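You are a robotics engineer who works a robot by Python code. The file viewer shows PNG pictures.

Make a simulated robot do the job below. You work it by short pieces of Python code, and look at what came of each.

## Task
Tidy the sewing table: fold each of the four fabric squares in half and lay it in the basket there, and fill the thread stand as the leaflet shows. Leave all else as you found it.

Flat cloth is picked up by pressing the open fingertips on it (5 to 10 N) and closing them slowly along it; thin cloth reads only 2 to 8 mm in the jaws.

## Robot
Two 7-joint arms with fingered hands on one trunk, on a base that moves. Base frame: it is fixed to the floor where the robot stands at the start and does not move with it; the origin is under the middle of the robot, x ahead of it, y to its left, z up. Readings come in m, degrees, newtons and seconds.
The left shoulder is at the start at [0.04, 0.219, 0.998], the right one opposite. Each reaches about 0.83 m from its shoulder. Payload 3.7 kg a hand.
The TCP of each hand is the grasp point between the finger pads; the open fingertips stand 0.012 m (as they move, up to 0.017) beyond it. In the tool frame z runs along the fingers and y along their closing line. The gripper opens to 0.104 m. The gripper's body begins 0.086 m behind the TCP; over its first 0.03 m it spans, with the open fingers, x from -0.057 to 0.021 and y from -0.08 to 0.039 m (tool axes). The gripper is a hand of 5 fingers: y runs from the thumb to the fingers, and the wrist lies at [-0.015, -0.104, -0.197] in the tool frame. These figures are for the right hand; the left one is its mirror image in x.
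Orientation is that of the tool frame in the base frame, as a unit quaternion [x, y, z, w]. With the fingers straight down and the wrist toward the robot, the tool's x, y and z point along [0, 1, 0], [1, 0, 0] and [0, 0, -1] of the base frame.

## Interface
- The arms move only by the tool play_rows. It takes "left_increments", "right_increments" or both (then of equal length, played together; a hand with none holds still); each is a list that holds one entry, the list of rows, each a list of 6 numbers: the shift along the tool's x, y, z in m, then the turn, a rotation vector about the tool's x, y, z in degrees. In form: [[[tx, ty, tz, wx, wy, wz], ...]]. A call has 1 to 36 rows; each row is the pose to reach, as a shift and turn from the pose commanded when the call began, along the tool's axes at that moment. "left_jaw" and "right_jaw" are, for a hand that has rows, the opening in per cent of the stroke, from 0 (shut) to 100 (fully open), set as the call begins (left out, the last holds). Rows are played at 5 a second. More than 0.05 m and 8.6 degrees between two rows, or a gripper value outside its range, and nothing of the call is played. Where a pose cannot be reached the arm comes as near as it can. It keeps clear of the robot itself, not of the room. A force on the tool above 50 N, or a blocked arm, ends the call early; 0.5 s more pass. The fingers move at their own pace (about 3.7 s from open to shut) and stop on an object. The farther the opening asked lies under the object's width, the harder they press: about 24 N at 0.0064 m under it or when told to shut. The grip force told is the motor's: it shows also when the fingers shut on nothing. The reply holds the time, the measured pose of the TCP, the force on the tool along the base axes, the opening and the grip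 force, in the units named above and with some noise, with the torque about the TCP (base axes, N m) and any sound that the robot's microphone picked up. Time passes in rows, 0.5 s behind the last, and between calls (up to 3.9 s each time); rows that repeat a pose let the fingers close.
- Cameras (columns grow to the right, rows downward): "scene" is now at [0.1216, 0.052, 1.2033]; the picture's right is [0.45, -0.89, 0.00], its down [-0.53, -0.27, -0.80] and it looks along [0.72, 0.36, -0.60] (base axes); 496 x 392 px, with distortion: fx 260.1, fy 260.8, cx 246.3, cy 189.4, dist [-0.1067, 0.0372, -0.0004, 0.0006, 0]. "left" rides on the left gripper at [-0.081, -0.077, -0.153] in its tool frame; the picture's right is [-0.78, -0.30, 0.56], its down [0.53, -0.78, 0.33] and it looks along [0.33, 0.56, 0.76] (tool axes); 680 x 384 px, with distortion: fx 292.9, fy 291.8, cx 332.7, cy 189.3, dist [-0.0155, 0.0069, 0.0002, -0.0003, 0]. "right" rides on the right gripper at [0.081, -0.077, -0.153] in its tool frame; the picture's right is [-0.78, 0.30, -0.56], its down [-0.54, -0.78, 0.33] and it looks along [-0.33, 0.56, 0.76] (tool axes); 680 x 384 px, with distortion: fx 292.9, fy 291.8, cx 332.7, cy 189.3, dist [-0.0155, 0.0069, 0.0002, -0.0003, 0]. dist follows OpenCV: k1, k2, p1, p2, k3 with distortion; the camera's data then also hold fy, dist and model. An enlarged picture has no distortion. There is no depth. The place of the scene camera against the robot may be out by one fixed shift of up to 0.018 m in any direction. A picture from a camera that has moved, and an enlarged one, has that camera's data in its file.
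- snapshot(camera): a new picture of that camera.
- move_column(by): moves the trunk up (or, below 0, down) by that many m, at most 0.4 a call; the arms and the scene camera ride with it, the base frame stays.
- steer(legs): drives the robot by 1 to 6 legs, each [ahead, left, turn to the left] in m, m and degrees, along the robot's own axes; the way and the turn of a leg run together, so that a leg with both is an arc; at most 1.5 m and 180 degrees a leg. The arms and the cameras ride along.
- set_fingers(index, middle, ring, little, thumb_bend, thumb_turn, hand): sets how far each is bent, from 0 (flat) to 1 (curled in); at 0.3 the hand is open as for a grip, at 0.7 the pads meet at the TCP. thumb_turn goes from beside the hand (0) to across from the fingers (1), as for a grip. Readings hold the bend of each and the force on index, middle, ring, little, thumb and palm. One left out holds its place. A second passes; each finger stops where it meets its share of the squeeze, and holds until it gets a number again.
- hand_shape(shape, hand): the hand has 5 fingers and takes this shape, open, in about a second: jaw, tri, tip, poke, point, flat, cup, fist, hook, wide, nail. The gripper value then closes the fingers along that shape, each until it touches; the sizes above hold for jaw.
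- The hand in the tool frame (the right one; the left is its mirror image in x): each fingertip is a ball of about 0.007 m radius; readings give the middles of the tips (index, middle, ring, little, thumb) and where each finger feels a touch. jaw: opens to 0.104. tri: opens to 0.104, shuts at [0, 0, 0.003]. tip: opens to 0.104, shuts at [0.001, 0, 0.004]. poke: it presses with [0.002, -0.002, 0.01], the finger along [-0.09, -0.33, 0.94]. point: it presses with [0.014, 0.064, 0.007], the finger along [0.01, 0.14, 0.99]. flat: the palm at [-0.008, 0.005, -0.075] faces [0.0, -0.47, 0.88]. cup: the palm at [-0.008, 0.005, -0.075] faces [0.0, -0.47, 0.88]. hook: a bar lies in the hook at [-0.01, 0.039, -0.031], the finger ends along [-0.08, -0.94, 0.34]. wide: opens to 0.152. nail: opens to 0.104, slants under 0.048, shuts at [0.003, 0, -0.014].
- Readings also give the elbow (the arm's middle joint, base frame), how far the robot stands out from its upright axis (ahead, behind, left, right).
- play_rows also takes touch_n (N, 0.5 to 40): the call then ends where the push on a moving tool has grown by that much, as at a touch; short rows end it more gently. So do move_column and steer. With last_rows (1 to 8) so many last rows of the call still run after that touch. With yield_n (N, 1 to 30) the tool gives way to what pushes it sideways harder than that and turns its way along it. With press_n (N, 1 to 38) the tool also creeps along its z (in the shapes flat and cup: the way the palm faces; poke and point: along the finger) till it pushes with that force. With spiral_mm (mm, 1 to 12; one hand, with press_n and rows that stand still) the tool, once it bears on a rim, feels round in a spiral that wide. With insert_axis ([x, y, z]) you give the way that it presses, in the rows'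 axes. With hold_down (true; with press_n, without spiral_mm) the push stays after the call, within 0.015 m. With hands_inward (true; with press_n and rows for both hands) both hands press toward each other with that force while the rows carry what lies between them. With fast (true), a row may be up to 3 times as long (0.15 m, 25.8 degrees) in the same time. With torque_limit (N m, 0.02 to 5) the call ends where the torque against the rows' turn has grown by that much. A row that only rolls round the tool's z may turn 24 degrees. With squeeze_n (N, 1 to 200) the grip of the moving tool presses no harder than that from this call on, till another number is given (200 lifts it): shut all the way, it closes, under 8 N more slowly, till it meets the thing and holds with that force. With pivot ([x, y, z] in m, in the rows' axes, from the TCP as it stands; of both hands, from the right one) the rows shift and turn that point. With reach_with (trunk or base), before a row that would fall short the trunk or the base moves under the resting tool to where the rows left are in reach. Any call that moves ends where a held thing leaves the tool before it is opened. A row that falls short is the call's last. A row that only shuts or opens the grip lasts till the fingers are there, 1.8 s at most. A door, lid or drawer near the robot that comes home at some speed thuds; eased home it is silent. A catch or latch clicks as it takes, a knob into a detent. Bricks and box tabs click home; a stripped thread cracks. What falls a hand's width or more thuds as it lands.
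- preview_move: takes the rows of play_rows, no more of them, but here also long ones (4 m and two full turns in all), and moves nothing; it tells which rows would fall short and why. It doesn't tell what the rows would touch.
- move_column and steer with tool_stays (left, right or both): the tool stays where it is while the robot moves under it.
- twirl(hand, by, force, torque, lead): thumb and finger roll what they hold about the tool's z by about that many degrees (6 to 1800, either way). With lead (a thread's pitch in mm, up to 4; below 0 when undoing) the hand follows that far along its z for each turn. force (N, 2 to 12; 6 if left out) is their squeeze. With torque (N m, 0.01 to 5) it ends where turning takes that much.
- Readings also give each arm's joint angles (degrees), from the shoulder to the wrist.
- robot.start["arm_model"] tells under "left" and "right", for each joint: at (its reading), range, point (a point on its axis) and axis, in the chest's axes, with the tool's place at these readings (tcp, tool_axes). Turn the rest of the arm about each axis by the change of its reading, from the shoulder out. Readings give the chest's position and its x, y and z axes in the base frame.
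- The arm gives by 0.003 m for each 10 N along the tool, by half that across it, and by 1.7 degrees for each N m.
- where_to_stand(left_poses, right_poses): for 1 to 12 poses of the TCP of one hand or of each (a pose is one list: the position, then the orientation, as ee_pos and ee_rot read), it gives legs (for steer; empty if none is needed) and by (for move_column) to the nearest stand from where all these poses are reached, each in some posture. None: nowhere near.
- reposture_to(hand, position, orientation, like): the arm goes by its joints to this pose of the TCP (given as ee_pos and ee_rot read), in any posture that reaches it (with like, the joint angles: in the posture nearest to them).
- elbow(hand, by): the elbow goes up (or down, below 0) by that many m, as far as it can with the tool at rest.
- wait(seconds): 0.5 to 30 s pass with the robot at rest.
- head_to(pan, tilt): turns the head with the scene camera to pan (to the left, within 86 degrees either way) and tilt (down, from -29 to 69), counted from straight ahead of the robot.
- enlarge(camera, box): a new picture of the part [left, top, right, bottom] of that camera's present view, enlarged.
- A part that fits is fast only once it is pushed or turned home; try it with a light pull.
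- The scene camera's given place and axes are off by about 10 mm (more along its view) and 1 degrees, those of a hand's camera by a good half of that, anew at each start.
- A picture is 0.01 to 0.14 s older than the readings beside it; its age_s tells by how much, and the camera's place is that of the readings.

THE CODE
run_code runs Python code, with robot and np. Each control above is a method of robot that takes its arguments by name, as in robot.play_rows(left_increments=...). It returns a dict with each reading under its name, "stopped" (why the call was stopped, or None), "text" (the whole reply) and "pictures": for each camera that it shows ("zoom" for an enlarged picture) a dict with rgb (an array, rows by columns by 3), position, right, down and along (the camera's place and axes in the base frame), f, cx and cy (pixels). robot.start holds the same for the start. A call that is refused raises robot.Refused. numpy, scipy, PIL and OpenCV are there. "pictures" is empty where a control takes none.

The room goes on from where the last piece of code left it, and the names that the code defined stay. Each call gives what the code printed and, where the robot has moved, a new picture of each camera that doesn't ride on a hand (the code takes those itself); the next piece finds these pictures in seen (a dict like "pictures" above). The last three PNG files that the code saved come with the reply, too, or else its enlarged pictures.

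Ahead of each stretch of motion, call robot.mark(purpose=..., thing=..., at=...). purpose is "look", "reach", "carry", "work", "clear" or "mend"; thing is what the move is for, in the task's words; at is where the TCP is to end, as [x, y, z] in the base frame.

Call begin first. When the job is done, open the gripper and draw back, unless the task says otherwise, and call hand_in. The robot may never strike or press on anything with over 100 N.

Request:
begin()

```text
The code runs in /workdir/runs/start0.
t: 0.0
left_ee_pos: [0.3112, 0.469, 0.9481]
left_ee_rot: [0.708, 0.706, 0.003, 0.003]
left_wrist_force: [0.0, 0.0, 0.0]
left_moment: [0.0, 0.0, 0.0]
left_width: 0.1036
left_finger_force: 0.0
left_shape: jaw
left_bend: [0.3, 0.3, 0.3, 0.3, 0.3, 0.97]
left_finger forces: [0.0, 0.1, 0.0, 0.0, 0.0, 0.0]
left_fingertips: [[-0.0057, 0.0575, 0.0028], [0.0113, 0.0586, 0.0043], [0.0287, 0.0604, -0.0001], [0.0425, 0.0575, -0.0192], [0.0, -0.0595, 0.0022]]
left_joint angles: [63.8, 118.5, -44.0, 119.0, 106.8, -65.9, 8.5]
left_elbow: [-0.0778, 0.505, 1.0719]
right_ee_pos: [0.5441, -0.259, 0.987]
right_ee_rot: [0.708, 0.706, 0.001, 0.001]
right_wrist_force: [0.0, 0.0, 0.0]
right_moment: [0.0, 0.0, 0.0]
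right_width: 0.1036
right_finger_force: 0.2
right_shape: jaw
right_bend: [0.3, 0.3, 0.3, 0.3, 0.3, 0.97]
right_finger forces: [0.0, 0.0, 0.0, 0.1, 0.1, 0.0]
right_fingertips: [[0.006, 0.0572, 0.0038], [-0.011, 0.0597, 0.0038], [-0.0281, 0.0588, -0.0007], [-0.0431, 0.057, -0.0196], [0.0005, -0.0592, 0.0017]]
right_joint angles: [86.4, 44.6, -47.6, 94.5, -117.5, 102.0, -143.5]
right_elbow: [0.2771, -0.4309, 0.9962]
trunk travel left (down, up): [-0.234, 0.237]
robot x, y, heading: [0.0001, -0.0033, 0.3]
stands out: [0.62, 0.42, 0.57, 0.51]
chest position: [0.0, 0.0007, 0.9969]
chest axes: [[1.0, 0.0, -0.0001], [0.0, 1.0, -0.0008], [0.0001, 0.0008, 1.0]]
head pan, tilt: [26.7, 36.8]
at 0 s; pictures: scene
```

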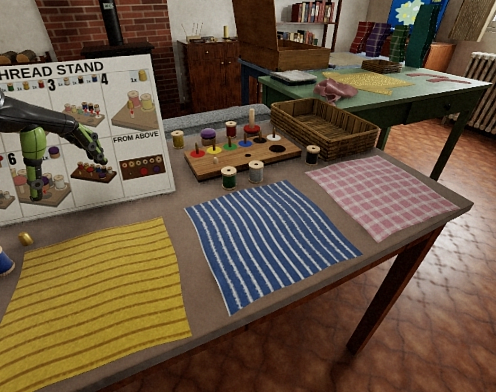

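```python
print(robot.start.keys())
for k,v in robot.start.items():
    if k not in ('pictures','text'): print(k,v)
p=robot.start['pictures']['scene']
print({k:v for k,v in p.items() if k!='rgb'})
r=robot.enlarge(camera='scene',box=[0,50,180,230])
r=robot.enlarge(camera='scene',box=[160,90,340,220])
print(r['text'])
```

```text
dict_keys(['stopped', 'text', 't', 'left_ee_pos', 'left_ee_rot', 'left_wrist_force', 'left_moment', 'left_width', 'left_finger_force', 'left_shape', 'left_bend', 'left_finger forces', 'left_fingertips', 'left_joint angles', 'left_elbow', 'right_ee_pos', 'right_ee_rot', 'right_wrist_force', 'right_moment', 'right_width', 'right_finger_force', 'right_shape', 'right_bend', 'right_finger forces', 'right_fingertips', 'right_joint angles', 'right_elbow', 'trunk travel left (down, up)', 'robot x, y, heading', 'stands out', 'chest position', 'chest axes', 'head pan, tilt', 'pictures', 'arm_model'])
stopped None
t 0.0
left_ee_pos [0.3112, 0.469, 0.9481]
left_ee_rot [0.708, 0.706, 0.003, 0.003]
left_wrist_force [0.0, 0.0, 0.0]
left_moment [0.0, 0.0, 0.0]
left_width 0.1036
left_finger_force 0.0
left_shape jaw
left_bend [0.3, 0.3, 0.3, 0.3, 0.3, 0.97]
left_finger forces [0.0, 0.1, 0.0, 0.0, 0.0, 0.0]
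left_fingertips [[-0.0057, 0.0575, 0.0028], [0.0113, 0.0586, 0.0043], [0.0287, 0.0604, -0.0001], [0.0425, 0.0575, -0.0192], [0.0, -0.0595, 0.0022]]
left_joint angles [63.8, 118.5, -44.0, 119.0, 106.8, -65.9, 8.5]
left_elbow [-0.0778, 0.505, 1.0719]
right_ee_pos [0.5441, -0.259, 0.987]
right_ee_rot [0.708, 0.706, 0.001, 0.001]
right_wrist_force [0.0, 0.0, 0.0]
right_moment [0.0, 0.0, 0.0]
right_width 0.1036
right_finger_force 0.2
right_shape jaw
right_bend [0.3, 0.3, 0.3, 0.3, 0.3, 0.97]
right_finger forces [0.0, 0.0, 0.0, 0.1, 0.1, 0.0]
right_fingertips [[0.006, 0.0572, 0.0038], [-0.011, 0.0597, 0.0038], [-0.0281, 0.0588, -0.0007], [-0.0431, 0.057, -0.0196], [0.0005, -0.0592, 0.0017]]
right_joint angles [86.4, 44.6, -47.6, 94.5, -117.5, 102.0, -143.5]
right_elbow [0.2771, -0.4309, 0.9962]
trunk travel left (down, up) [-0.234, 0.237]
robot x, y, heading [0.0001, -0.0033, 0.3]
stands out [0.62, 0.42, 0.57, 0.51]
chest position [0.0, 0.0007, 0.9969]
chest axes [[1.0, 0.0, -0.0001], [0.0, 1.0, -0.0008], [0.0001, 0.0008, 1.0]]
head pan, tilt [26.7, 36.8]
arm_model {'left': {'at': [63.79, 118.48, -44.03, 119.0, 106.77, -65.91, 8.49], 'range': [[-66.0, 170.0], [-23.0, 147.0], [-147.0, 147.0], [2.0, 144.0], [-164.0, 164.0], [-115.0, 115.0], [-172.0, 172.0]], 'point': [[0.0399, 0.1498, 0.0007], [0.0399, 0.2183, 0.0008], [-0.0008, 0.302, 0.0209], [-0.0785, 0.5037, 0.0753], [0.0128, 0.5095, 0.1038], [0.2048, 0.4823, 0.1488], [0.2383, 0.4823, 0.1052]], 'axis': [[0.0, -1.0, -0.0008], [0.4416, -0.0007, 0.8972], [0.4278, -0.8788, -0.2113], [0.2601, 0.3436, -0.9024], [-0.9645, 0.1365, -0.2261], [-0.1187, -0.9888, -0.0909], [-0.609, 0.0002, 0.7932]], 'slides': [False, False, False, False, False, False, False], 'tcp': [0.311, 0.4674, -0.0475], 'tool_axes': [[0.0016, 1.0, 0.001], [1.0, -0.0016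, 0.009], [0.009, 0.001, -1.0]]}, 'right': {'at': [86.43, 44.6, -47.64, 94.54, -117.48, 101.99, -143.52], 'range': [[-66.0, 170.0], [-23.0, 147.0], [-147.0, 147.0], [2.0, 144.0], [-164.0, 164.0], [-115.0, 115.0], [-172.0, 172.0]], 'point': [[0.0399, -0.1514, 0.0005], [0.0399, -0.2199, 0.0004], [0.1075, -0.2868, -0.0038], [0.2765, -0.4322, -0.001], [0.3385, -0.391, 0.0593], [0.4384, -0.2756, 0.1872], [0.4717, -0.2757, 0.1434]], 'axis': [[0.0, -1.0, -0.0008], [-0.0621, 0.0008, -0.9981], [0.7106, -0.7022, -0.0448], [-0.4263, -0.4803, 0.7666], [0.5017, 0.5796, 0.6421], [-0.4711, 0.8057, -0.3591], [0.6054, -0.0007, -0.7959]], 'slides': [False, False, False, False, False, False, False], 'tcp': [0.5438, -0.2607, -0.0096], 'tool_axes': [[0.0027, 1.0, 0.0011], [1.0, -0.0027, 0.0045], [0.0045, 0.0011, -1.0]]}}
{'position': array([0.1216, 0.052 , 1.2033]), 'right': array([ 4.497e-01, -8.932e-01,  7.000e-04]), 'down': array([-0.5346, -0.2697, -0.8009]), 'along': array([ 0.7155,  0.3598, -0.5988]), 'f': 260.1, 'cx': 246.3, 'cy': 189.4, 'fy': 260.8, 'dist': array([-0.1067,  0.0372, -0.0004,  0.0006,  0.    ]), 'model': 'radial', 'age_s': 0.105}
2.68 times; it has an f, cx and cy of its own
at 0 s; pictures: 002_zoom.png, 003_zoom.png
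```

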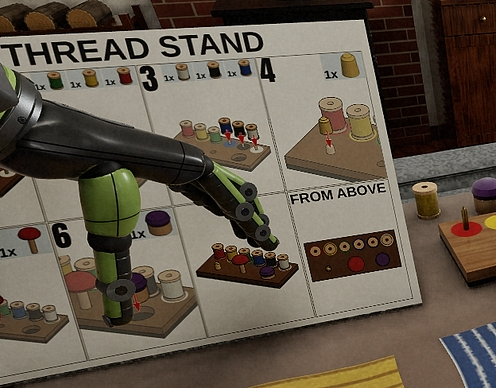

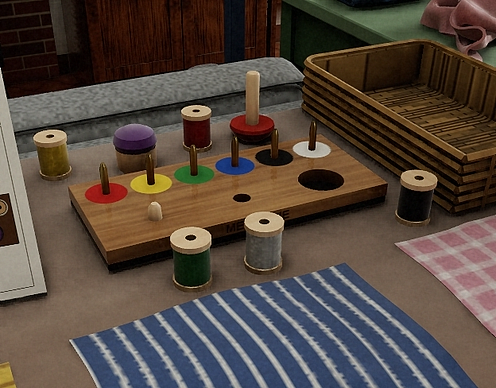

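```python
from PIL import Image
import cv2
def save(p,name,s=1):
    im=Image.fromarray(p['rgb'])
    if s!=1: im=im.resize((int(im.width*s),int(im.height*s)),Image.LANCZOS)
    im.save(name)
S0=robot.start['pictures']['scene']
L0=robot.snapshot(camera='left')['pictures']['left']
R0=robot.snapshot(camera='right')['pictures']['right']
save(L0,'l0.png',1.5);save(R0,'r0.png',1.5)
robot.mark(purpose='look',thing='sewing table',at=[0.311,0.469,0.948])
r=robot.head_to(pan=60,tilt=36)
print(r['text'])
```

```text
t: 1.4
left_ee_pos: [0.3109, 0.4691, 0.9481]
left_ee_rot: [0.708, 0.706, 0.003, 0.004]
left_wrist_force: [-0.1, 0.2, -0.2]
left_moment: [-0.03, -0.03, -0.02]
left_width: 0.1036
left_finger_force: 0.0
left_shape: jaw
left_bend: [0.3, 0.3, 0.3, 0.3, 0.3, 0.97]
left_finger forces: [0.0, 0.1, 0.0, 0.0, 0.0, 0.0]
left_fingertips: [[-0.0057, 0.0575, 0.0028], [0.0113, 0.0586, 0.0043], [0.0287, 0.0604, -0.0001], [0.0425, 0.0575, -0.0192], [0.0, -0.0595, 0.0022]]
left_joint angles: [63.8, 118.5, -44.1, 119.0, 106.9, -65.9, 8.4]
left_elbow: [-0.0791, 0.5038, 1.0719]
right_ee_pos: [0.5438, -0.2589, 0.9872]
right_ee_rot: [0.708, 0.706, 0.001, 0.002]
right_wrist_force: [0.0, 0.3, -0.3]
right_moment: [-0.04, -0.02, -0.03]
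right_width: 0.1036
right_finger_force: 0.1
right_shape: jaw
right_bend: [0.3, 0.3, 0.3, 0.3, 0.3, 0.97]
right_finger forces: [0.1, 0.0, 0.2, 0.0, 0.0, 0.0]
right_fingertips: [[0.006, 0.0572, 0.0038], [-0.011, 0.0597, 0.0038], [-0.0281, 0.0588, -0.0007], [-0.0431, 0.057, -0.0196], [0.0005, -0.0592, 0.0017]]
right_joint angles: [86.5, 44.6, -47.7, 94.6, -117.5, 102.0, -143.5]
right_elbow: [0.2771, -0.4309, 0.9962]
trunk travel left (down, up): [-0.234, 0.237]
robot x, y, heading: [0.0001, -0.0033, 0.3]
stands out: [0.62, 0.42, 0.57, 0.51]
chest position: [0.0, 0.0007, 0.9969]
chest axes: [[1.0, 0.0, -0.0001], [0.0, 1.0, -0.0008], [0.0001, 0.0008, 1.0]]
head pan, tilt: [59.9, 35.9]
at 1 s; pictures: scene, l0.png, r0.png
```

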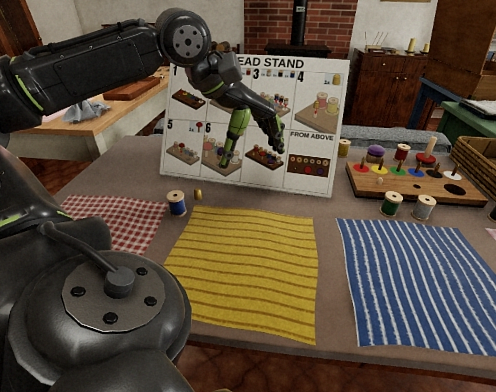

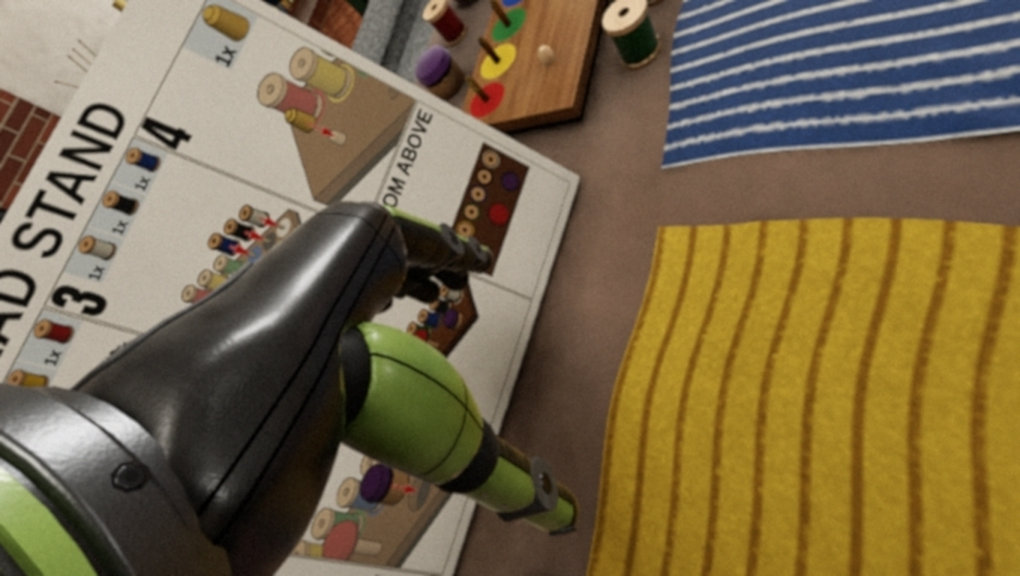

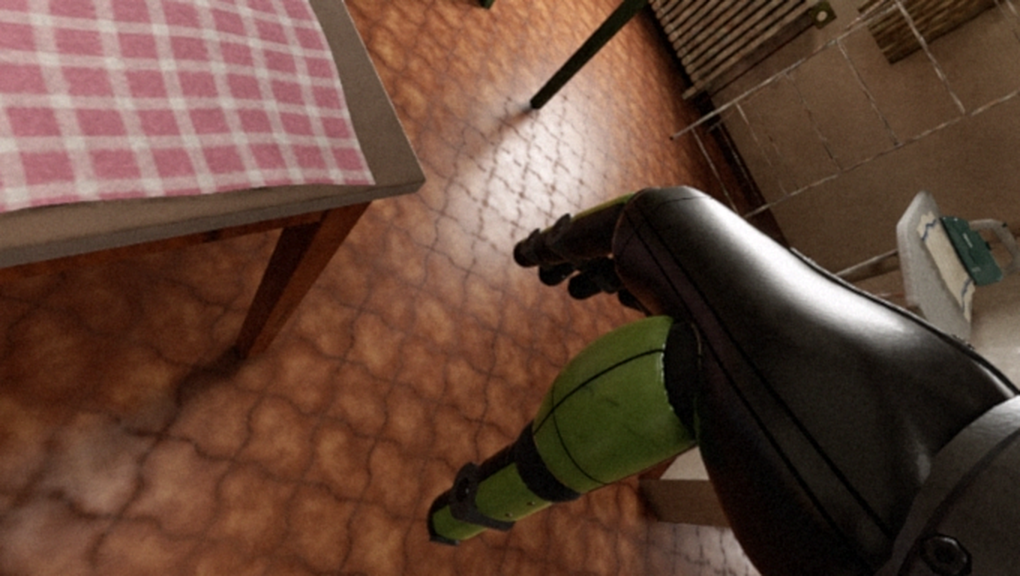

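```python
S1=seen['scene']
from scipy.spatial.transform import Rotation as Rot
def K(p): return np.array([[p['f'],0,p['cx']],[0,p.get('fy',p['f']),p['cy']],[0,0,1.]])
def D(p): return np.array(p['dist'],float) if p.get('dist') is not None else np.zeros(5)
def RM(p): return np.array([p['right'],p['down'],p['along']],float)
def ray(p,u,v):
    n=cv2.undistortPointsIter(np.array([[[u,v]]],float),K(p),D(p),None,None,(3,50,1e-9))[0,0]
    d=RM(p).T@np.array([n[0],n[1],1]); return np.array(p['position'],float),d/np.linalg.norm(d)
def onz(p,u,v,z):
    o,d=ray(p,u,v); return o+d*(z-o[2])/d[2]
def proj(p,X):
    X=np.atleast_2d(np.array(X,float)); c=(X-p['position'])@RM(p).T
    uv,_=cv2.projectPoints(c.reshape(-1,1,3),np.zeros(3),np.zeros(3),K(p),D(p)); return uv.reshape(-1,2)
def tri(*obs):
    A=np.zeros((3,3));b=np.zeros(3);rs=[]
    for p,u,v in obs:
        o,d=ray(p,u,v);M=np.eye(3)-np.outer(d,d);A+=M;b+=M@o;rs.append((o,M))
    X=np.linalg.solve(A,b); return X,[round(float(np.linalg.norm(M@(X-o))),4) for o,M in rs]
np.set_printoptions(precision=4,suppress=True,linewidth=160)
print('yellow far right',tri((S0,162,217),(L0,659/1.5,227/1.5),(S1,312,219)))
print('blue far left',tri((S0,184,208),(L0,663/1.5,167/1.5),(S1,336,218)))
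print('pink near right',tri((S0,461,208),(R0,374/1.5,183/1.5)))
print('table corner',tri((S0,474,203),(R0,424/1.5,180/1.5)))
r=robot.enlarge(camera='scene',box=[155,50,355,205]);Z1=r['pictures']['zoom']
r=robot.enlarge(camera='scene',box=[150,170,230,230]);Z2=r['pictures']['zoom']
r=robot.enlarge(camera='scene',box=[335,120,496,240]);Z3=r['pictures']['zoom']
save(Z1,'z1.png',2);save(Z2,'z2.png',2);save(Z3,'z3.png',2)
```

```text
yellow far right (array([0.3939, 0.3808, 0.8387]), [0.003, 0.0023, 0.0048])
blue far left (array([0.4354, 0.3556, 0.8401]), [0.0031, 0.0054, 0.0066])
pink near right (array([ 0.6805, -0.1768,  0.8616]), [0.0036, 0.0036])
table corner (array([ 0.7122, -0.2067,  0.8623]), [0.0032, 0.0032])
at 1 s; pictures: z1.png, z2.png, z3.png
```

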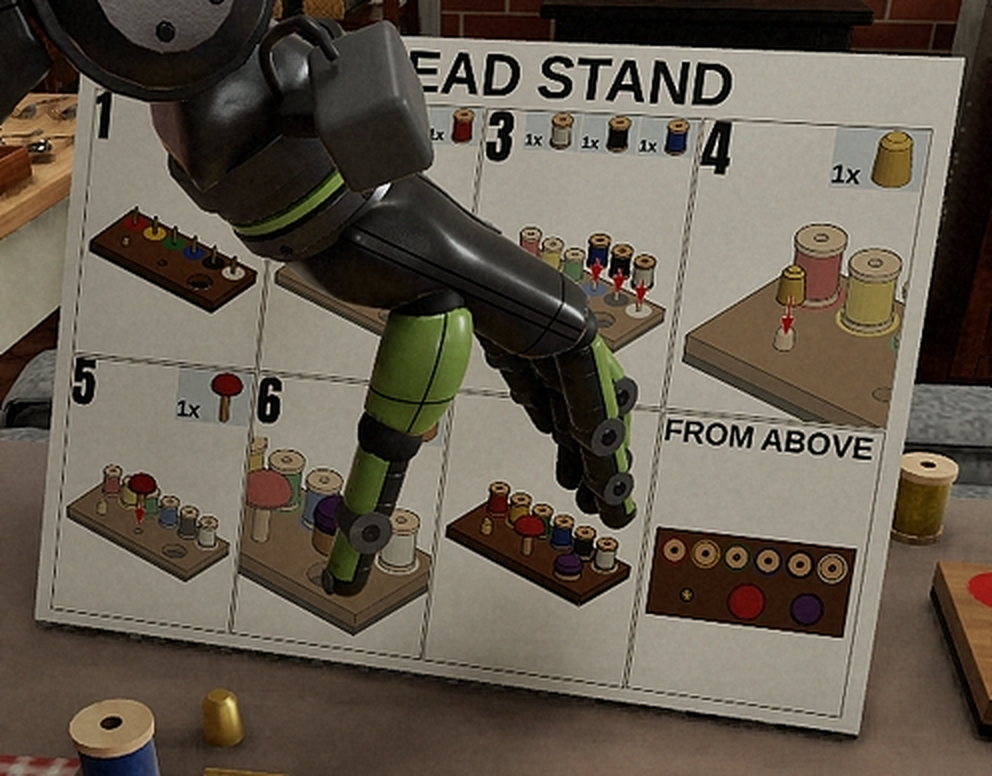

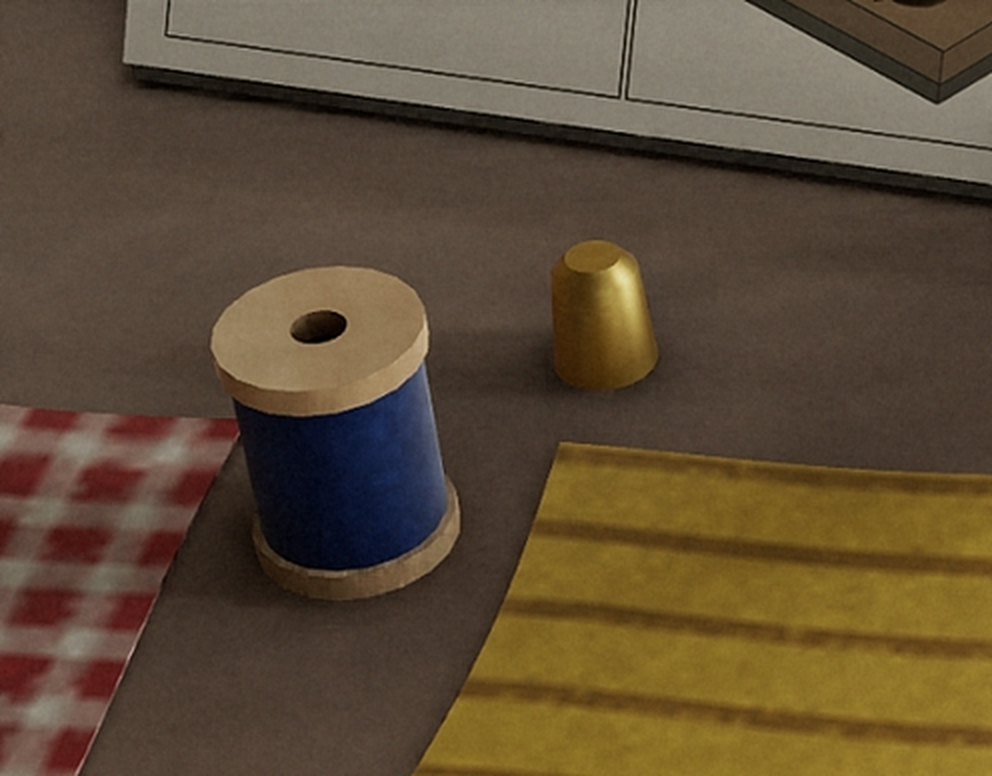

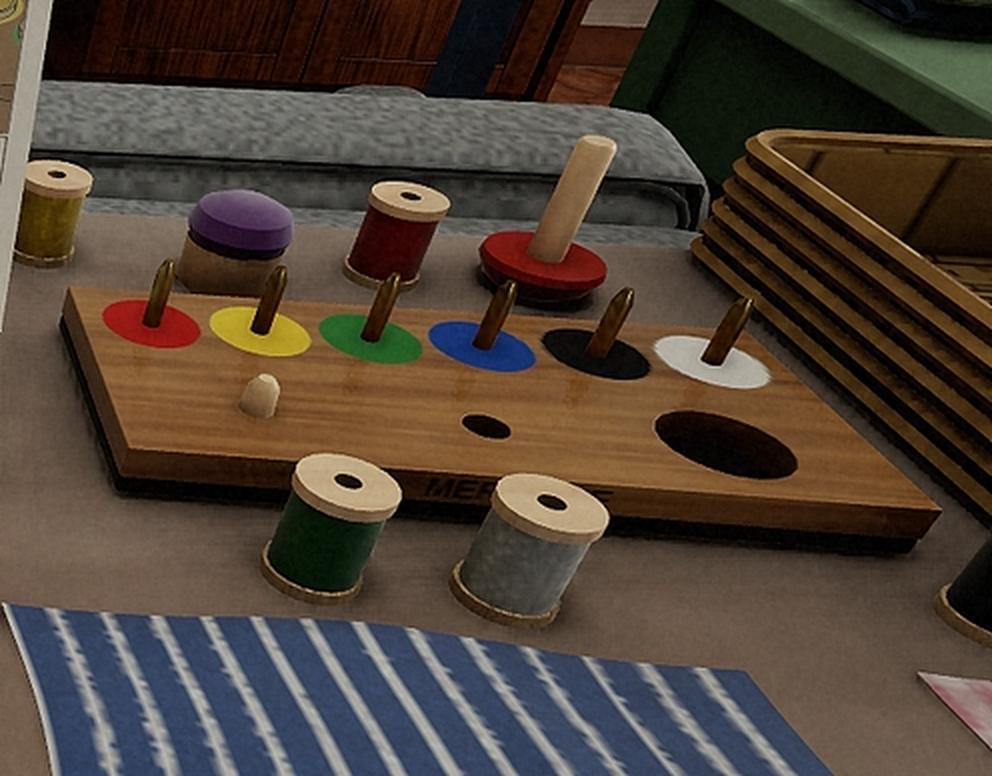

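```python
def ortho(p,z,x0,x1,y0,y1,res=0.0015,ang=0,grid=0.1):
    # image up = direction ang; frame (a ahead, l left); x range = a, y range = l
    a=np.arange(x1,x0,-res); l=np.arange(y1,y0,-res)
    Aa,Ll=np.meshgrid(a,l,indexing='ij'); c,s=np.cos(np.radians(ang)),np.sin(np.radians(ang))
    X=np.stack([Aa*c-Ll*s,Aa*s+Ll*c,np.full_like(Aa,z)],-1)
    C=(X-p['position'])@RM(p).T
    x=C[...,0]/C[...,2];y=C[...,1]/C[...,2];d=D(p);r2=x*x+y*y
    k=1+d[0]*r2+d[1]*r2**2+d[4]*r2**3
    xd=x*k+2*d[2]*x*y+d[3]*(r2+2*x*x);yd=y*k+d[2]*(r2+2*y*y)+2*d[3]*x*y
    Kk=K(p);u=(Kk[0,0]*xd+Kk[0,2]);v=(Kk[1,1]*yd+Kk[1,2])
    bad=(C[...,2]<0.02)|(r2>3.2);u[bad]=-10;v[bad]=-10
    im=cv2.remap(p['rgb'],u.astype('f'),v.astype('f'),cv2.INTER_CUBIC)
    if grid:
        ov=im.copy()
        for g in np.arange(np.ceil(x0/grid)*grid,x1,grid):
            i=int(round((x1-g)/res));cv2.line(ov,(0,i),(im.shape[1],i),(0,255,255),1);cv2.putText(im,'%.2f'%g,(2,i-2),0,0.4,(255,255,0),1);cv2.putText(ov,'%.2f'%g,(2,i-2),0,0.4,(255,255,0),1)
        for g in np.arange(np.ceil(y0/grid)*grid,y1,grid):
            j=int(round((y1-g)/res));cv2.line(ov,(j,0),(j,im.shape[0]),(0,255,255),1);cv2.putText(im,'%.2f'%g,(j+2,12),0,0.4,(255,255,0),1);cv2.putText(ov,'%.2f'%g,(j+2,12),0,0.4,(255,255,0),1)
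        im=cv2.addWeighted(im,0.7,ov,0.3,0)
    return im
for nm,p in (('S0',S0),('S1',S1)):
    Image.fromarray(ortho(p,0.845,0.0,0.95,-0.8,0.9,ang=55)).save(nm+'o.png')
for uv in [(474,203),(230,331),(100,384)]: print(onz(S0,*uv,0.845))
for uv in [(190,334),(330,350),(495,372)]: print(onz(S1,*uv,0.845))
```

```text
[ 0.7377 -0.2211  0.845 ]
[0.2539 0.1432 0.845 ]
[0.1254 0.2493 0.845 ]
[0.0919 0.2779 0.845 ]
[0.2421 0.1657 0.845 ]
[0.4003 0.0392 0.845 ]
at 1 s; pictures: S0o.png, S1o.png
```

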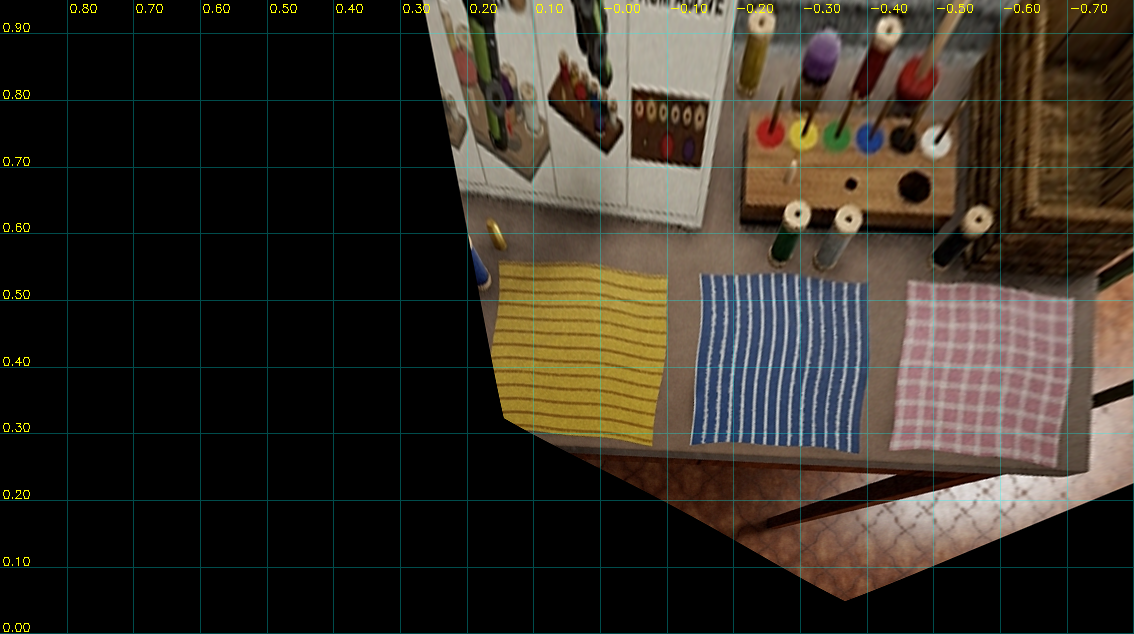

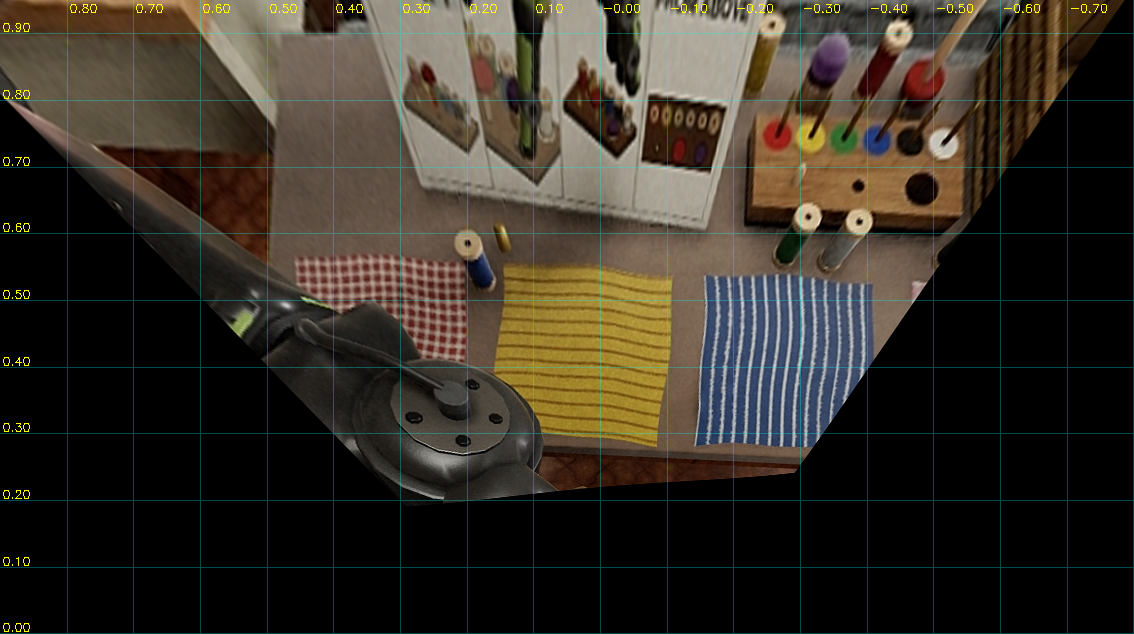

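```python
TH=52.5
ca,sa=np.cos(np.radians(TH)),np.sin(np.radians(TH))
RT=np.array([[ca,-sa,0],[sa,ca,0],[0,0,1]])  # table->base
def T2B(v): return RT@np.array(v,float)
def B2T(v): return RT.T@np.array(v,float)
print('green leg',B2T(onz(S0,438,194,0)),B2T(onz(R0,535/1.5,105/1.5,0)))
print('table leg',B2T(onz(S0,352,352,0)),B2T(onz(R0,243/1.5,357/1.5,0)))
print('rack',B2T(onz(R0,672/1.5,135/1.5,0)),B2T(onz(R0,690/1.5,95/1.5,0)),B2T(onz(R0,750/1.5,215/1.5,0)))
robot.mark(purpose='look',thing='basket',at=[0.544,-0.259,0.987])
r=robot.head_to(pan=0,tilt=50)
S2=robot.snapshot(camera='scene')['pictures']['scene']
save(S2,'s2.png',2)
```

```text
green leg [ 0.8485 -2.1089  0.    ] [ 0.9462 -2.1154  0.    ]
table leg [ 0.3079 -0.6671  0.    ] [ 0.3237 -0.6653  0.    ]
rack [ 0.6994 -3.246   0.    ] [ 0.9808 -3.829   0.    ] [ 0.0347 -3.7368  0.    ]
at 3 s; pictures: scene, s2.png
```

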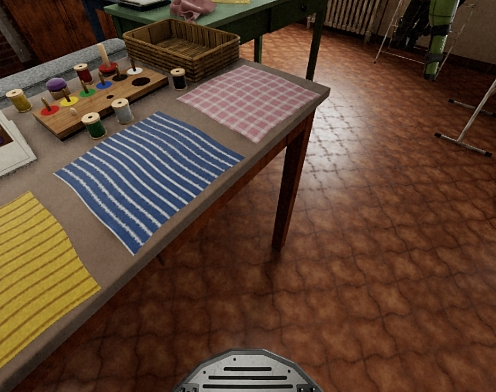

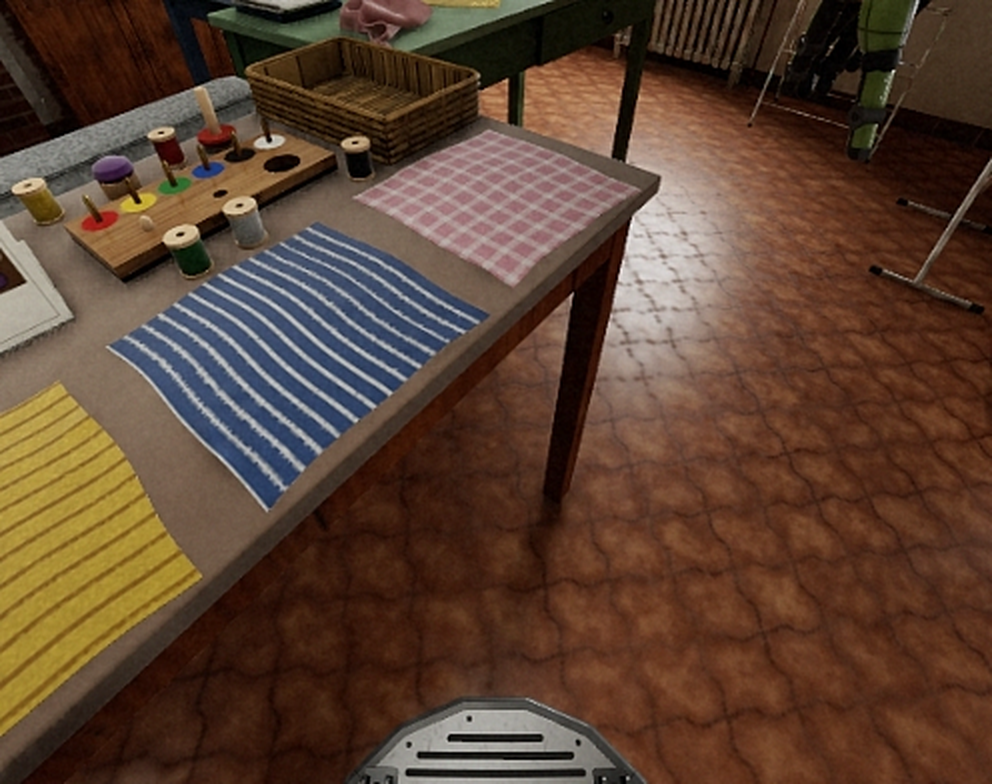

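```python
Z4=robot.enlarge(camera='scene',box=[110,5,250,100])['pictures']['zoom']
Z5=robot.enlarge(camera='scene',box=[0,30,190,150])['pictures']['zoom']
save(Z4,'z4.png',2);save(Z5,'z5.png',2)
print({k:v for k,v in Z4.items() if k!='rgb'},Z4['rgb'].shape)
for z in (0.1,0.2,0.3,0.4): print(z,onz(S2,250,349,z),onz(S2,175,391,z),onz(S2,323,391,z))
for uv in [(437,135),(491,155),(450,101)]: print('ironing board foot',B2T(onz(S2,*uv,0.01)))
print('green legs',B2T(onz(S2,310,80,0)))
```

```text
{'position': array([0.1185, 0.001 , 1.1789]), 'right': array([ 0.0016, -1.    ,  0.0008]), 'down': array([-0.7651, -0.0017, -0.6439]), 'along': array([ 0.6439,  0.0004, -0.7651]), 'f': 861.6, 'cx': 483.3, 'cy': 669.0, 'age_s': 0.108} (388, 496, 3)
0.1 [ 0.263 -0.013  0.1  ] [0.1297 0.2436 0.1   ] [ 0.1306 -0.261   0.1   ]
0.2 [ 0.2496 -0.0117  0.2   ] [0.1287 0.2212 0.2   ] [ 0.1295 -0.2367  0.2   ]
0.3 [ 0.2362 -0.0104  0.3   ] [0.1276 0.1987 0.3   ] [ 0.1284 -0.2124  0.3   ]
0.4 [ 0.2228 -0.0091  0.4   ] [0.1266 0.1762 0.4   ] [ 0.1272 -0.1881  0.4   ]
ironing board foot [-0.148  -2.1866  0.01  ]
ironing board foot [-0.5212 -2.1984  0.01  ]
ironing board foot [-0.1466 -2.8128  0.01  ]
green legs [ 1.0248 -2.3232 -0.    ]
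at 3 s; pictures: z4.png, z5.png
```

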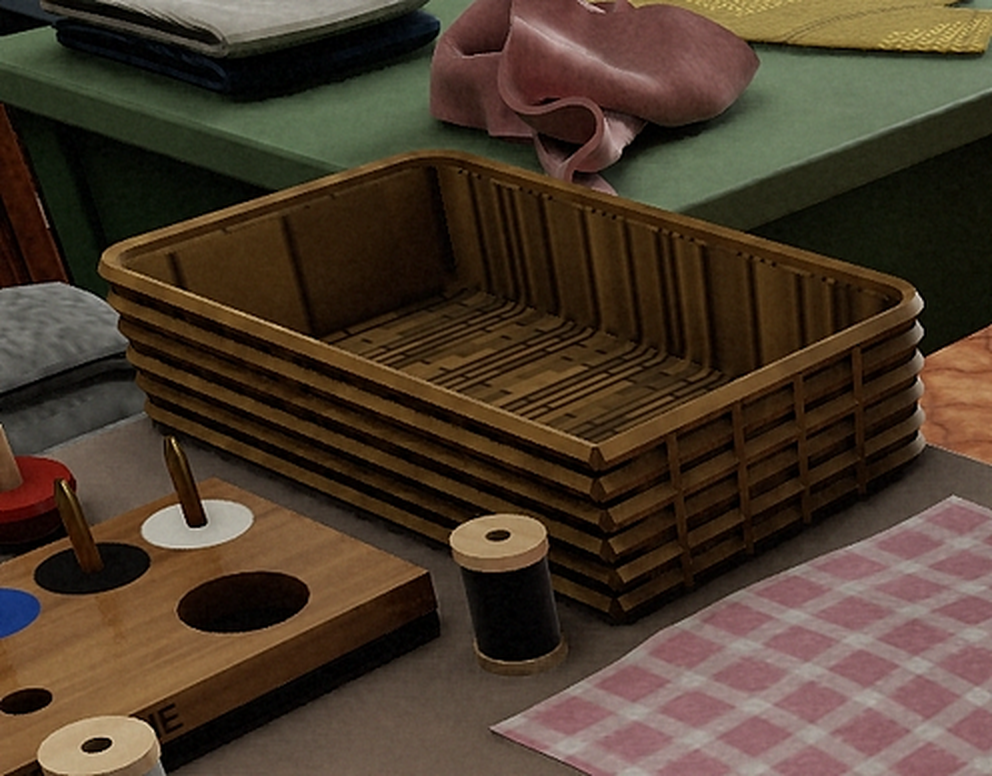

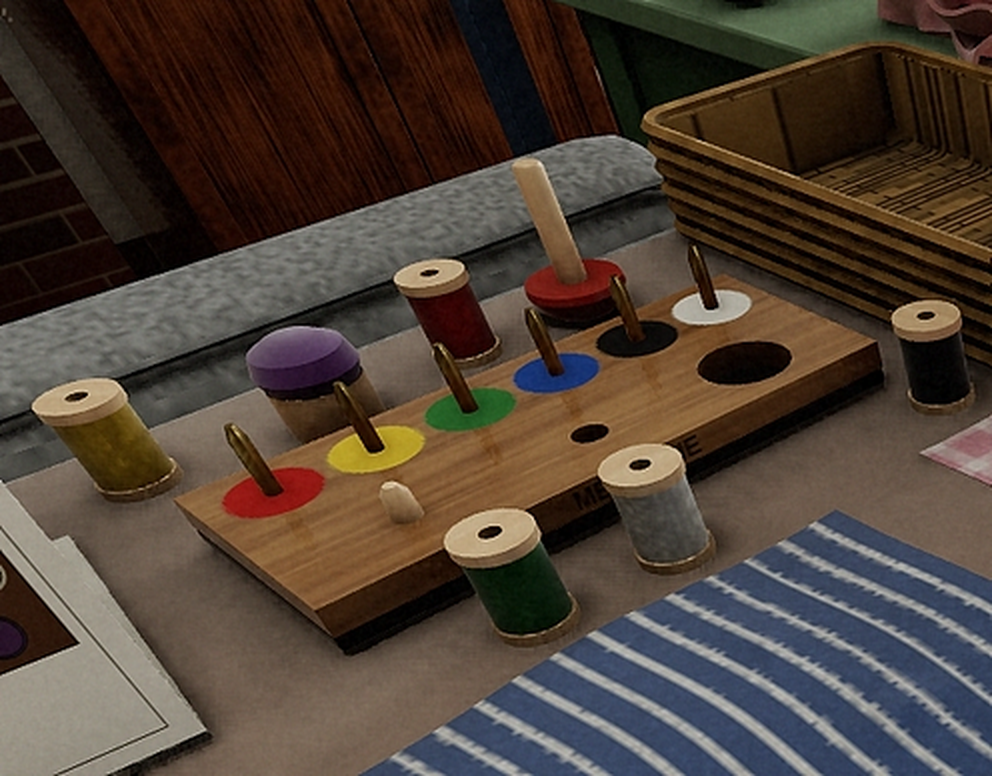

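```python
zt=0.845
b=B2T(onz(Z4,612/2,622/2,zt));print('near-left bottom',b)
for z in (0.905,0.915,0.925):
    print(z,[B2T(onz(Z4,u/2,v/2,z))[:2] for u,v in [(597,450),(85,258),(435,145),(945,298)]])
print('bottom',[B2T(onz(Z4,u/2,v/2,zt))[:2] for u,v in [(612,622),(145,425),(935,450)]])
print('far-right floor',B2T(onz(Z4,462/2,290/2,zt+0.008)))
print('green table corner', [B2T(onz(S0,u,v,0.8)) for u,v in [(350,112),(490,84),(243,62)]])
# kinematics
AM=robot.start['arm_model']
def fk(h,q,full=False):
    m=AM[h];R=np.eye(3);t=np.zeros(3);P=[];A=[]
    for i in range(7):
        p=np.array(m['point'][i]);a=np.array(m['axis'][i]);a=a/np.linalg.norm(a)
        P.append(R@p+t);A.append(R@a)
        Ri=Rot.from_rotvec(a*np.radians(q[i]-m['at'][i])).as_matrix()
        t=t+R@(p-Ri@p);R=R@Ri
    pos=R@np.array(m['tcp'])+t;Rt=R@np.array(m['tool_axes']).T
    return (pos,Rt,np.array(P),np.array(A)) if full else (pos,Rt)
for h in ('left','right'):
    print(h,fk(h,[0]*7,True))
```

```text
near-left bottom [ 0.5757 -0.5206  0.845 ]
0.905 [array([ 0.5803, -0.5307]), array([ 0.8981, -0.531 ]), array([ 0.8959, -0.7293]), array([ 0.5706, -0.7254])]
0.915 [array([ 0.5618, -0.5147]), array([ 0.868, -0.515]), array([ 0.8658, -0.7061]), array([ 0.5525, -0.7023])]
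0.925 [array([ 0.5433, -0.4988]), array([ 0.8379, -0.4991]), array([ 0.8358, -0.6829]), array([ 0.5343, -0.6792])]
bottom [array([ 0.5757, -0.5206]), array([ 0.8737, -0.519 ]), array([ 0.5719, -0.7189])]
far-right floor [ 0.8651 -0.7042  0.853 ]
green table corner [array([ 0.919 , -0.9687,  0.8   ]), array([ 0.9511, -2.2832,  0.8   ]), array([ 2.1451, -1.0156,  0.8   ])]
left (array([ 0.0047,  0.2039, -0.8296]), array([[-0.0001,  0.7986, -0.6019],
       [ 1.    ,  0.0006,  0.0006],
       [ 0.0008, -0.6019, -0.7986]]), array([[ 0.0399,  0.1498,  0.0007],
       [ 0.0399,  0.2183,  0.0008],
       [ 0.0399,  0.2183, -0.0944],
       [ 0.0599,  0.2185, -0.3164],
       [ 0.0399,  0.2186, -0.4101],
       [ 0.0399,  0.2187, -0.6092],
       [ 0.04  ,  0.2188, -0.6642]]), array([[ 0.    , -1.    , -0.0008],
       [ 1.    ,  0.    ,  0.0001],
       [-0.0001, -0.0008,  1.    ],
       [ 0.0001, -1.    , -0.0008],
       [-0.0001, -0.0009,  1.    ],
       [ 0.0001, -1.    , -0.0008],
       [ 0.    , -0.0008,  1.    ]]))
right (array([ 0.0049, -0.2042, -0.8301]), array([[ 0.    ,  0.7988, -0.6016],
       [ 1.    ,  0.0004,  0.0006],
       [ 0.0007, -0.6016, -0.7988]]), array([[ 0.0399, -0.1514,  0.0005],
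       [ 0.0399, -0.2199,  0.0004],
       [ 0.0399, -0.2199, -0.0948],
       [ 0.0599, -0.2197, -0.3168],
       [ 0.04  , -0.2196, -0.4105],
       [ 0.0401, -0.2195, -0.6097],
       [ 0.0401, -0.2194, -0.6647]]), array([[ 0.    , -1.    , -0.0008],
       [-1.    ,  0.    , -0.0002],
       [ 0.0001,  0.0007, -1.    ],
       [ 0.0001, -1.    , -0.0007],
       [ 0.0002,  0.0007, -1.    ],
       [ 0.0001, -1.    , -0.0008],
       [ 0.0002,  0.0007, -1.    ]]))
at 3 s; pictures: none, as the robot has not moved
```

```python
from scipy.optimize import least_squares
def Rz(d): return Rot.from_euler('z',d,degrees=True).as_matrix()
def Rx(d): return Rot.from_euler('x',d,degrees=True).as_matrix()
def Ry(d): return Rot.from_euler('y',d,degrees=True).as_matrix()
R0d=np.array([[0,1,0],[1,0,0],[0,0,-1.]])
def ori(yaw,pitch=0,roll=0):
    # pitch>0: fingers point forward (along tool y); roll about tool y
    return Rz(yaw)@R0d@Rx(-pitch)@Ry(roll)
LIM={h:np.array(AM[h]['range']) for h in AM}
def ik_all(h,pos,R,n=36):
    # analytic-ish: returns list of q over swivel & wrist branches (chest frame)
    p0,R0_,P0,A0=fk(h,[0]*7,True); S=P0[1]; W0=P0[5]
    wt=R0_.T@(W0-p0); W=pos+R@wt; d=np.linalg.norm(W-S)
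    E0=P0[3]; 
    f=lambda q4: np.linalg.norm(E0+Rot.from_rotvec(A0[3]*np.radians(q4)).apply(W0-E0)-S)-d
    if f(8)<0 or f(144)>0: return []
    from scipy.optimize import brentq
    q4=brentq(f,8,144); R4=Rot.from_rotvec(A0[3]*np.radians(q4)).as_matrix()
    w=E0+R4@(W0-E0)-S; u=(W-S)/d
    Ra=Rot.align_vectors([u],[w/d])[0].as_matrix(); out=[]
    sg=1 if h=='left' else -1
    for sw in np.linspace(0,360,n,endpoint=False):
        Rs=Rot.from_rotvec(u*np.radians(sw)).as_matrix()@Ra
        e=Rot.from_matrix(Rs).as_euler('YXZ',degrees=True)
        c1=[(-e[0],sg*e[1],sg*e[2])]; a,b_,c=c1[0]; wr=lambda x:(x+180)%360-180
        c1.append((wr(a+180),wr(180-b_),wr(c+180)))
        Rw=(Rs@R4).T@R@R0_.T
        e=Rot.from_matrix(Rw).as_euler('ZYZ',degrees=True)
        c2=[(sg*e[0],-e[1],sg*e[2]),(wr(sg*e[0]+180),e[1],wr(sg*e[2]+180))]
        El=S+Rs@(E0-S)
        for x in c1:
            for y in c2:
                q=np.array([*x,q4,*y]); m=min((q-LIM[h][:,0]).min(),(LIM[h][:,1]-q).min())
                if m>0: out.append((m,q,El))
    return out
def best(h,pT,RTt,base,zc,br=-1,elmin=0.95):
    Rb=Rz(base[2]); pos=Rb.T@(np.array(pT)-np.array([base[0],base[1],zc])); R=Rb.T@RTt
    sg=1 if h=='left' else -1
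    s=[x for x in ik_all(h,pos,R) if x[1][5]*br>0 and x[2][2]+zc>elmin and (x[2][1]*sg>0.17 or x[2][0]>0.22)]
    if not s: return None
    return max(s,key=lambda x:x[0])
import warnings;warnings.filterwarnings('ignore')
x=best('right',[0.5,-0.2,0.86],ori(30,10),[0,0,0],1.1);print(x,fk('right',x[1]),ori(30,10))
x=best('left',[0.5,0.2,0.86],ori(-30,10),[0,0,0],1.1);print(x,fk('left',x[1]))
def show(x): return 'none' if x is None else '%2.0f %s'%(x[0],np.round(x[1]).astype(int))
for zc in (1.1,1.2):
  for base in [(0.3,-1.03,30),(0.3,-1.03,45),(0.35,-1.03,30),(0.4,-1.02,30),(0.4,-1.02,45),(0.45,-1.0,45),(0.2,-1.0,30)]:
    o=[]
    for l,z,t in [(-0.56,1.05,0),(-0.56,0.95,0),(-0.65,0.89,20)]:
        xl=best('left',[0.645,l,z],ori(-90,-t),base,zc);xr=best('right',[0.80,l,z],ori(90,t),base,zc)
        o.append((None if xl is None else int(xl[0]),None if xr is None else int(xr[0])))
    print(zc,base,o)
```

```text
(np.float64(28.535008805212797), array([ 101.0934,   62.0318, -116.3564,  115.465 ,   55.7138,  -32.282 ,   43.5344]), array([ 0.2031, -0.4917,  0.0232])) (array([ 0.4999, -0.2002, -0.24  ]), array([[-0.4997,  0.853 ,  0.1505],
       [ 0.8662,  0.4923,  0.0859],
       [-0.0008,  0.1733, -0.9849]])) [[-0.5     0.8529  0.1504]
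 [ 0.866   0.4924  0.0868]
 [ 0.      0.1736 -0.9848]]
(np.float64(28.595743932212926), array([ 39.1982,  54.1539, -38.4901, 115.4043,  55.1869, -61.2635,  16.408 ]), array([ 0.1759,  0.4682, -0.1409])) (array([ 0.4999,  0.1998, -0.24  ]), array([[ 0.5005,  0.8527,  0.1503],
       [ 0.8658, -0.4927, -0.0878],
       [-0.0009,  0.174 , -0.9848]]))
1.1 (0.3, -1.03, 30) [(8, None), (18, None), (35, 37)]
1.1 (0.3, -1.03, 45) [(None, None), (None, 28), (32, 59)]
1.1 (0.35, -1.03, 30) [(12, None), (20, None), (37, 39)]
1.1 (0.4, -1.02, 30) [(13, None), (22, 7), (34, 41)]
1.1 (0.4, -1.02, 45) [(10, 31), (18, 34), (39, 40)]
1.1 (0.45, -1.0, 45) [(14, 34), (23, 36), (35, 29)]
1.1 (0.2, -1.0, 30) [(None, None), (None, None), (34, 33)]
1.2 (0.3, -1.03, 30) [(18, None), (25, None), (42, 34)]
1.2 (0.3, -1.03, 45) [(None, 28), (None, 27), (32, 58)]
1.2 (0.35, -1.03, 30) [(20, None), (27, None), (44, 36)]
1.2 (0.4, -1.02, 30) [(22, 7), (30, 7), (37, 38)]
1.2 (0.4, -1.02, 45) [(18, 34), (25, 34), (40, 47)]
1.2 (0.45, -1.0, 45) [(23, 36), (31, 36), (38, 36)]
1.2 (0.2, -1.0, 30) [(None, None), (None, None), (35, 10)]
at 3 s; pictures: none, as the robot has not moved
```

```python
for zc in (1.15,1.2):
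  for base in [(0,-0.35,45),(0,-0.25,45),(0,-0.15,45),(-0.04,-0.25,45),(0,-0.2,30),(-0.04,0,0)]:
    o=[]
    for l,z,t in [(0,0.86,0),(0,1.06,0)]:
        xl=best('left',[0.33,l,z],ori(-90,-t),base,zc);xr=best('right',[0.49,l,z],ori(90,t),base,zc)
        o.append(show(xl)+' | '+show(xr))
    print(zc,base,o)
base=(0.45,-1.01,45);zc=1.2
for l,z,t in [(-0.56,1.05,0),(-0.56,0.95,0),(-0.65,0.89,20)]:
    print(show(best('left',[0.645,l,z],ori(-90,-t),base,zc)),show(best('right',[0.80,l,z],ori(90,t),base,zc)))
robot.mark(purpose='look',thing='floor beside the sewing table',at=[0.544,-0.259,0.987])
r=robot.head_to(pan=-80,tilt=52)
```

```text
1.15 (0, -0.35, 45) ['32 [  86   13 -103   59  132  -79  -98] | 56 [ 78  33 -88  78  81 -46   0]', '21 [106  12 -99  57 143 -93 -88] | 51 [100  32 -87  77  96 -64   0]']
1.15 (0, -0.25, 45) ['34 [ 79  11 -90  74 116 -74 -78] | 46 [ 79  51 -92  98  79 -44   4]', '28 [ 99  11 -84  74 131 -87 -69] | 47 [107  51 -94  97 101 -61   2]']
1.15 (0, -0.15, 45) ['27 [ 75   4 -88  82 107 -70 -63] | 32 [ 82  69 -99 112  82 -39  -1]', '27 [103   4 -87  82 134 -75 -59] | 33 [ 124   67 -111  111  108  -59   -4]']
1.15 (-0.04, -0.25, 45) ['26 [ 78   3 -88  60 116 -79 -83] | 55 [ 70  50 -78  89  82 -50  -8]', '26 [103   3 -90  59 137 -88 -76] | 50 [108  50 -97  88 106 -60  -7]']
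1.15 (0, -0.2, 30) ['49 [ 81  28 -96  95 114 -61 -63] | 53 [ 77  37 -88  91  84 -48  -8]', '36 [ 97  28 -80  95 126 -79 -51] | 51 [100  36 -85  90 102 -64  -6]']
1.15 (-0.04, 0, 0) ['32 [ 45  27 -54 112  71 -79 -23] | 43 [ 82  20 -95  69 115 -54 -52]', '33 [ 81  29 -58 111  98 -82  -8] | 40 [ 97  19 -81  68 116 -75 -41]']
1.2 (0, -0.35, 45) ['34 [ 76  11 -93  54 120 -81 -99] | 54 [ 73  31 -88  74  79 -42  -2]', '24 [ 101   14 -100   61  140  -89  -90] | 56 [ 95  34 -87  79  92 -59   1]']
1.2 (0, -0.25, 45) ['33 [ 73  10 -91  70 113 -72 -82] | 50 [ 72  49 -92  94  75 -39   3]', '32 [ 94  12 -86  76 128 -83 -70] | 45 [100  52 -94  99  95 -57   3]']
1.2 (0, -0.15, 45) ['26 [ 69   3 -90  79 104 -68 -67] | 36 [ 72  67 -96 108  77 -35  -2]', '27 [ 98   4 -90  84 129 -71 -60] | 31 [ 115   69 -109  113  101  -54   -3]']
1.2 (-0.04, -0.25, 45) ['24 [ 73   1 -89  56 113 -77 -87] | 58 [ 65  48 -78  86  80 -45 -11]', '27 [ 98   4 -92  63 134 -83 -78] | 52 [ 91  51 -81  91  94 -63  -5]']
1.2 (0, -0.2, 30) ['50 [ 75  27 -97  92 111 -58 -67] | 57 [ 71  35 -88  87  81 -44 -10]', '39 [ 91  29 -81  97 121 -76 -53] | 52 [ 94  38 -86  92  97 -60  -6]']
1.2 (-0.04, 0, 0) ['36 [ 40  27 -55 108  67 -74 -29] | 41 [ 72  18 -85  64 104 -57 -54]', '30 [ 74  30 -60 114  92 -79 -10] | 44 [ 92  21 -82  71 113 -71 -42]']
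22 [ 104   39 -105   77  139  -93  -99] 35 [ 93  12 -86  75  79 -60  21]
30 [  92   39 -104   76  132  -85 -104] 35 [ 83  12 -89  75  70 -53  23]
39 [ 83  36 -98 105  98 -73 -69] 39 [ 73  35 -99 105  22 -32  61]
at 5 s; pictures: scene
```

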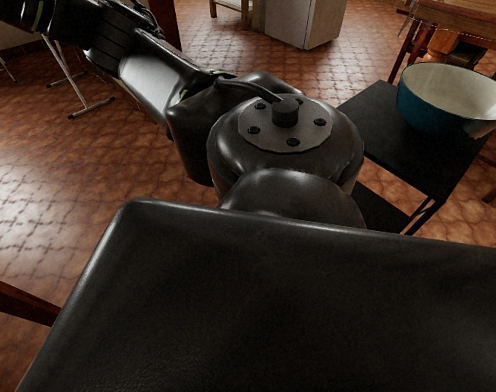

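```python
S3=seen['scene']
Z6=robot.enlarge(camera='scene',box=[300,40,496,260])['pictures']['zoom']
robot.mark(purpose='reach',thing='fabric square',at=[0.311,0.469,1.148])
r=robot.move_column(by=0.2)
print(r['chest position'],r['left_ee_pos'],r['right_ee_pos'],r['stands out'],r['stopped'])
S4=robot.snapshot(camera='scene')['pictures']['scene']
save(S3,'s3.png',2);save(S4,'s4.png',2);print(S3['position'],S4['position'])
```

```text
[0.0011, 0.001, 1.1976] [0.3121, 0.4691, 1.1475] [0.5449, -0.2594, 1.1857] [0.62, 0.32, 0.57, 0.51] None
[ 0.0367 -0.0931  1.1753] [ 0.0379 -0.093   1.376 ]
at 8 s; pictures: scene, s3.png, s4.png
```

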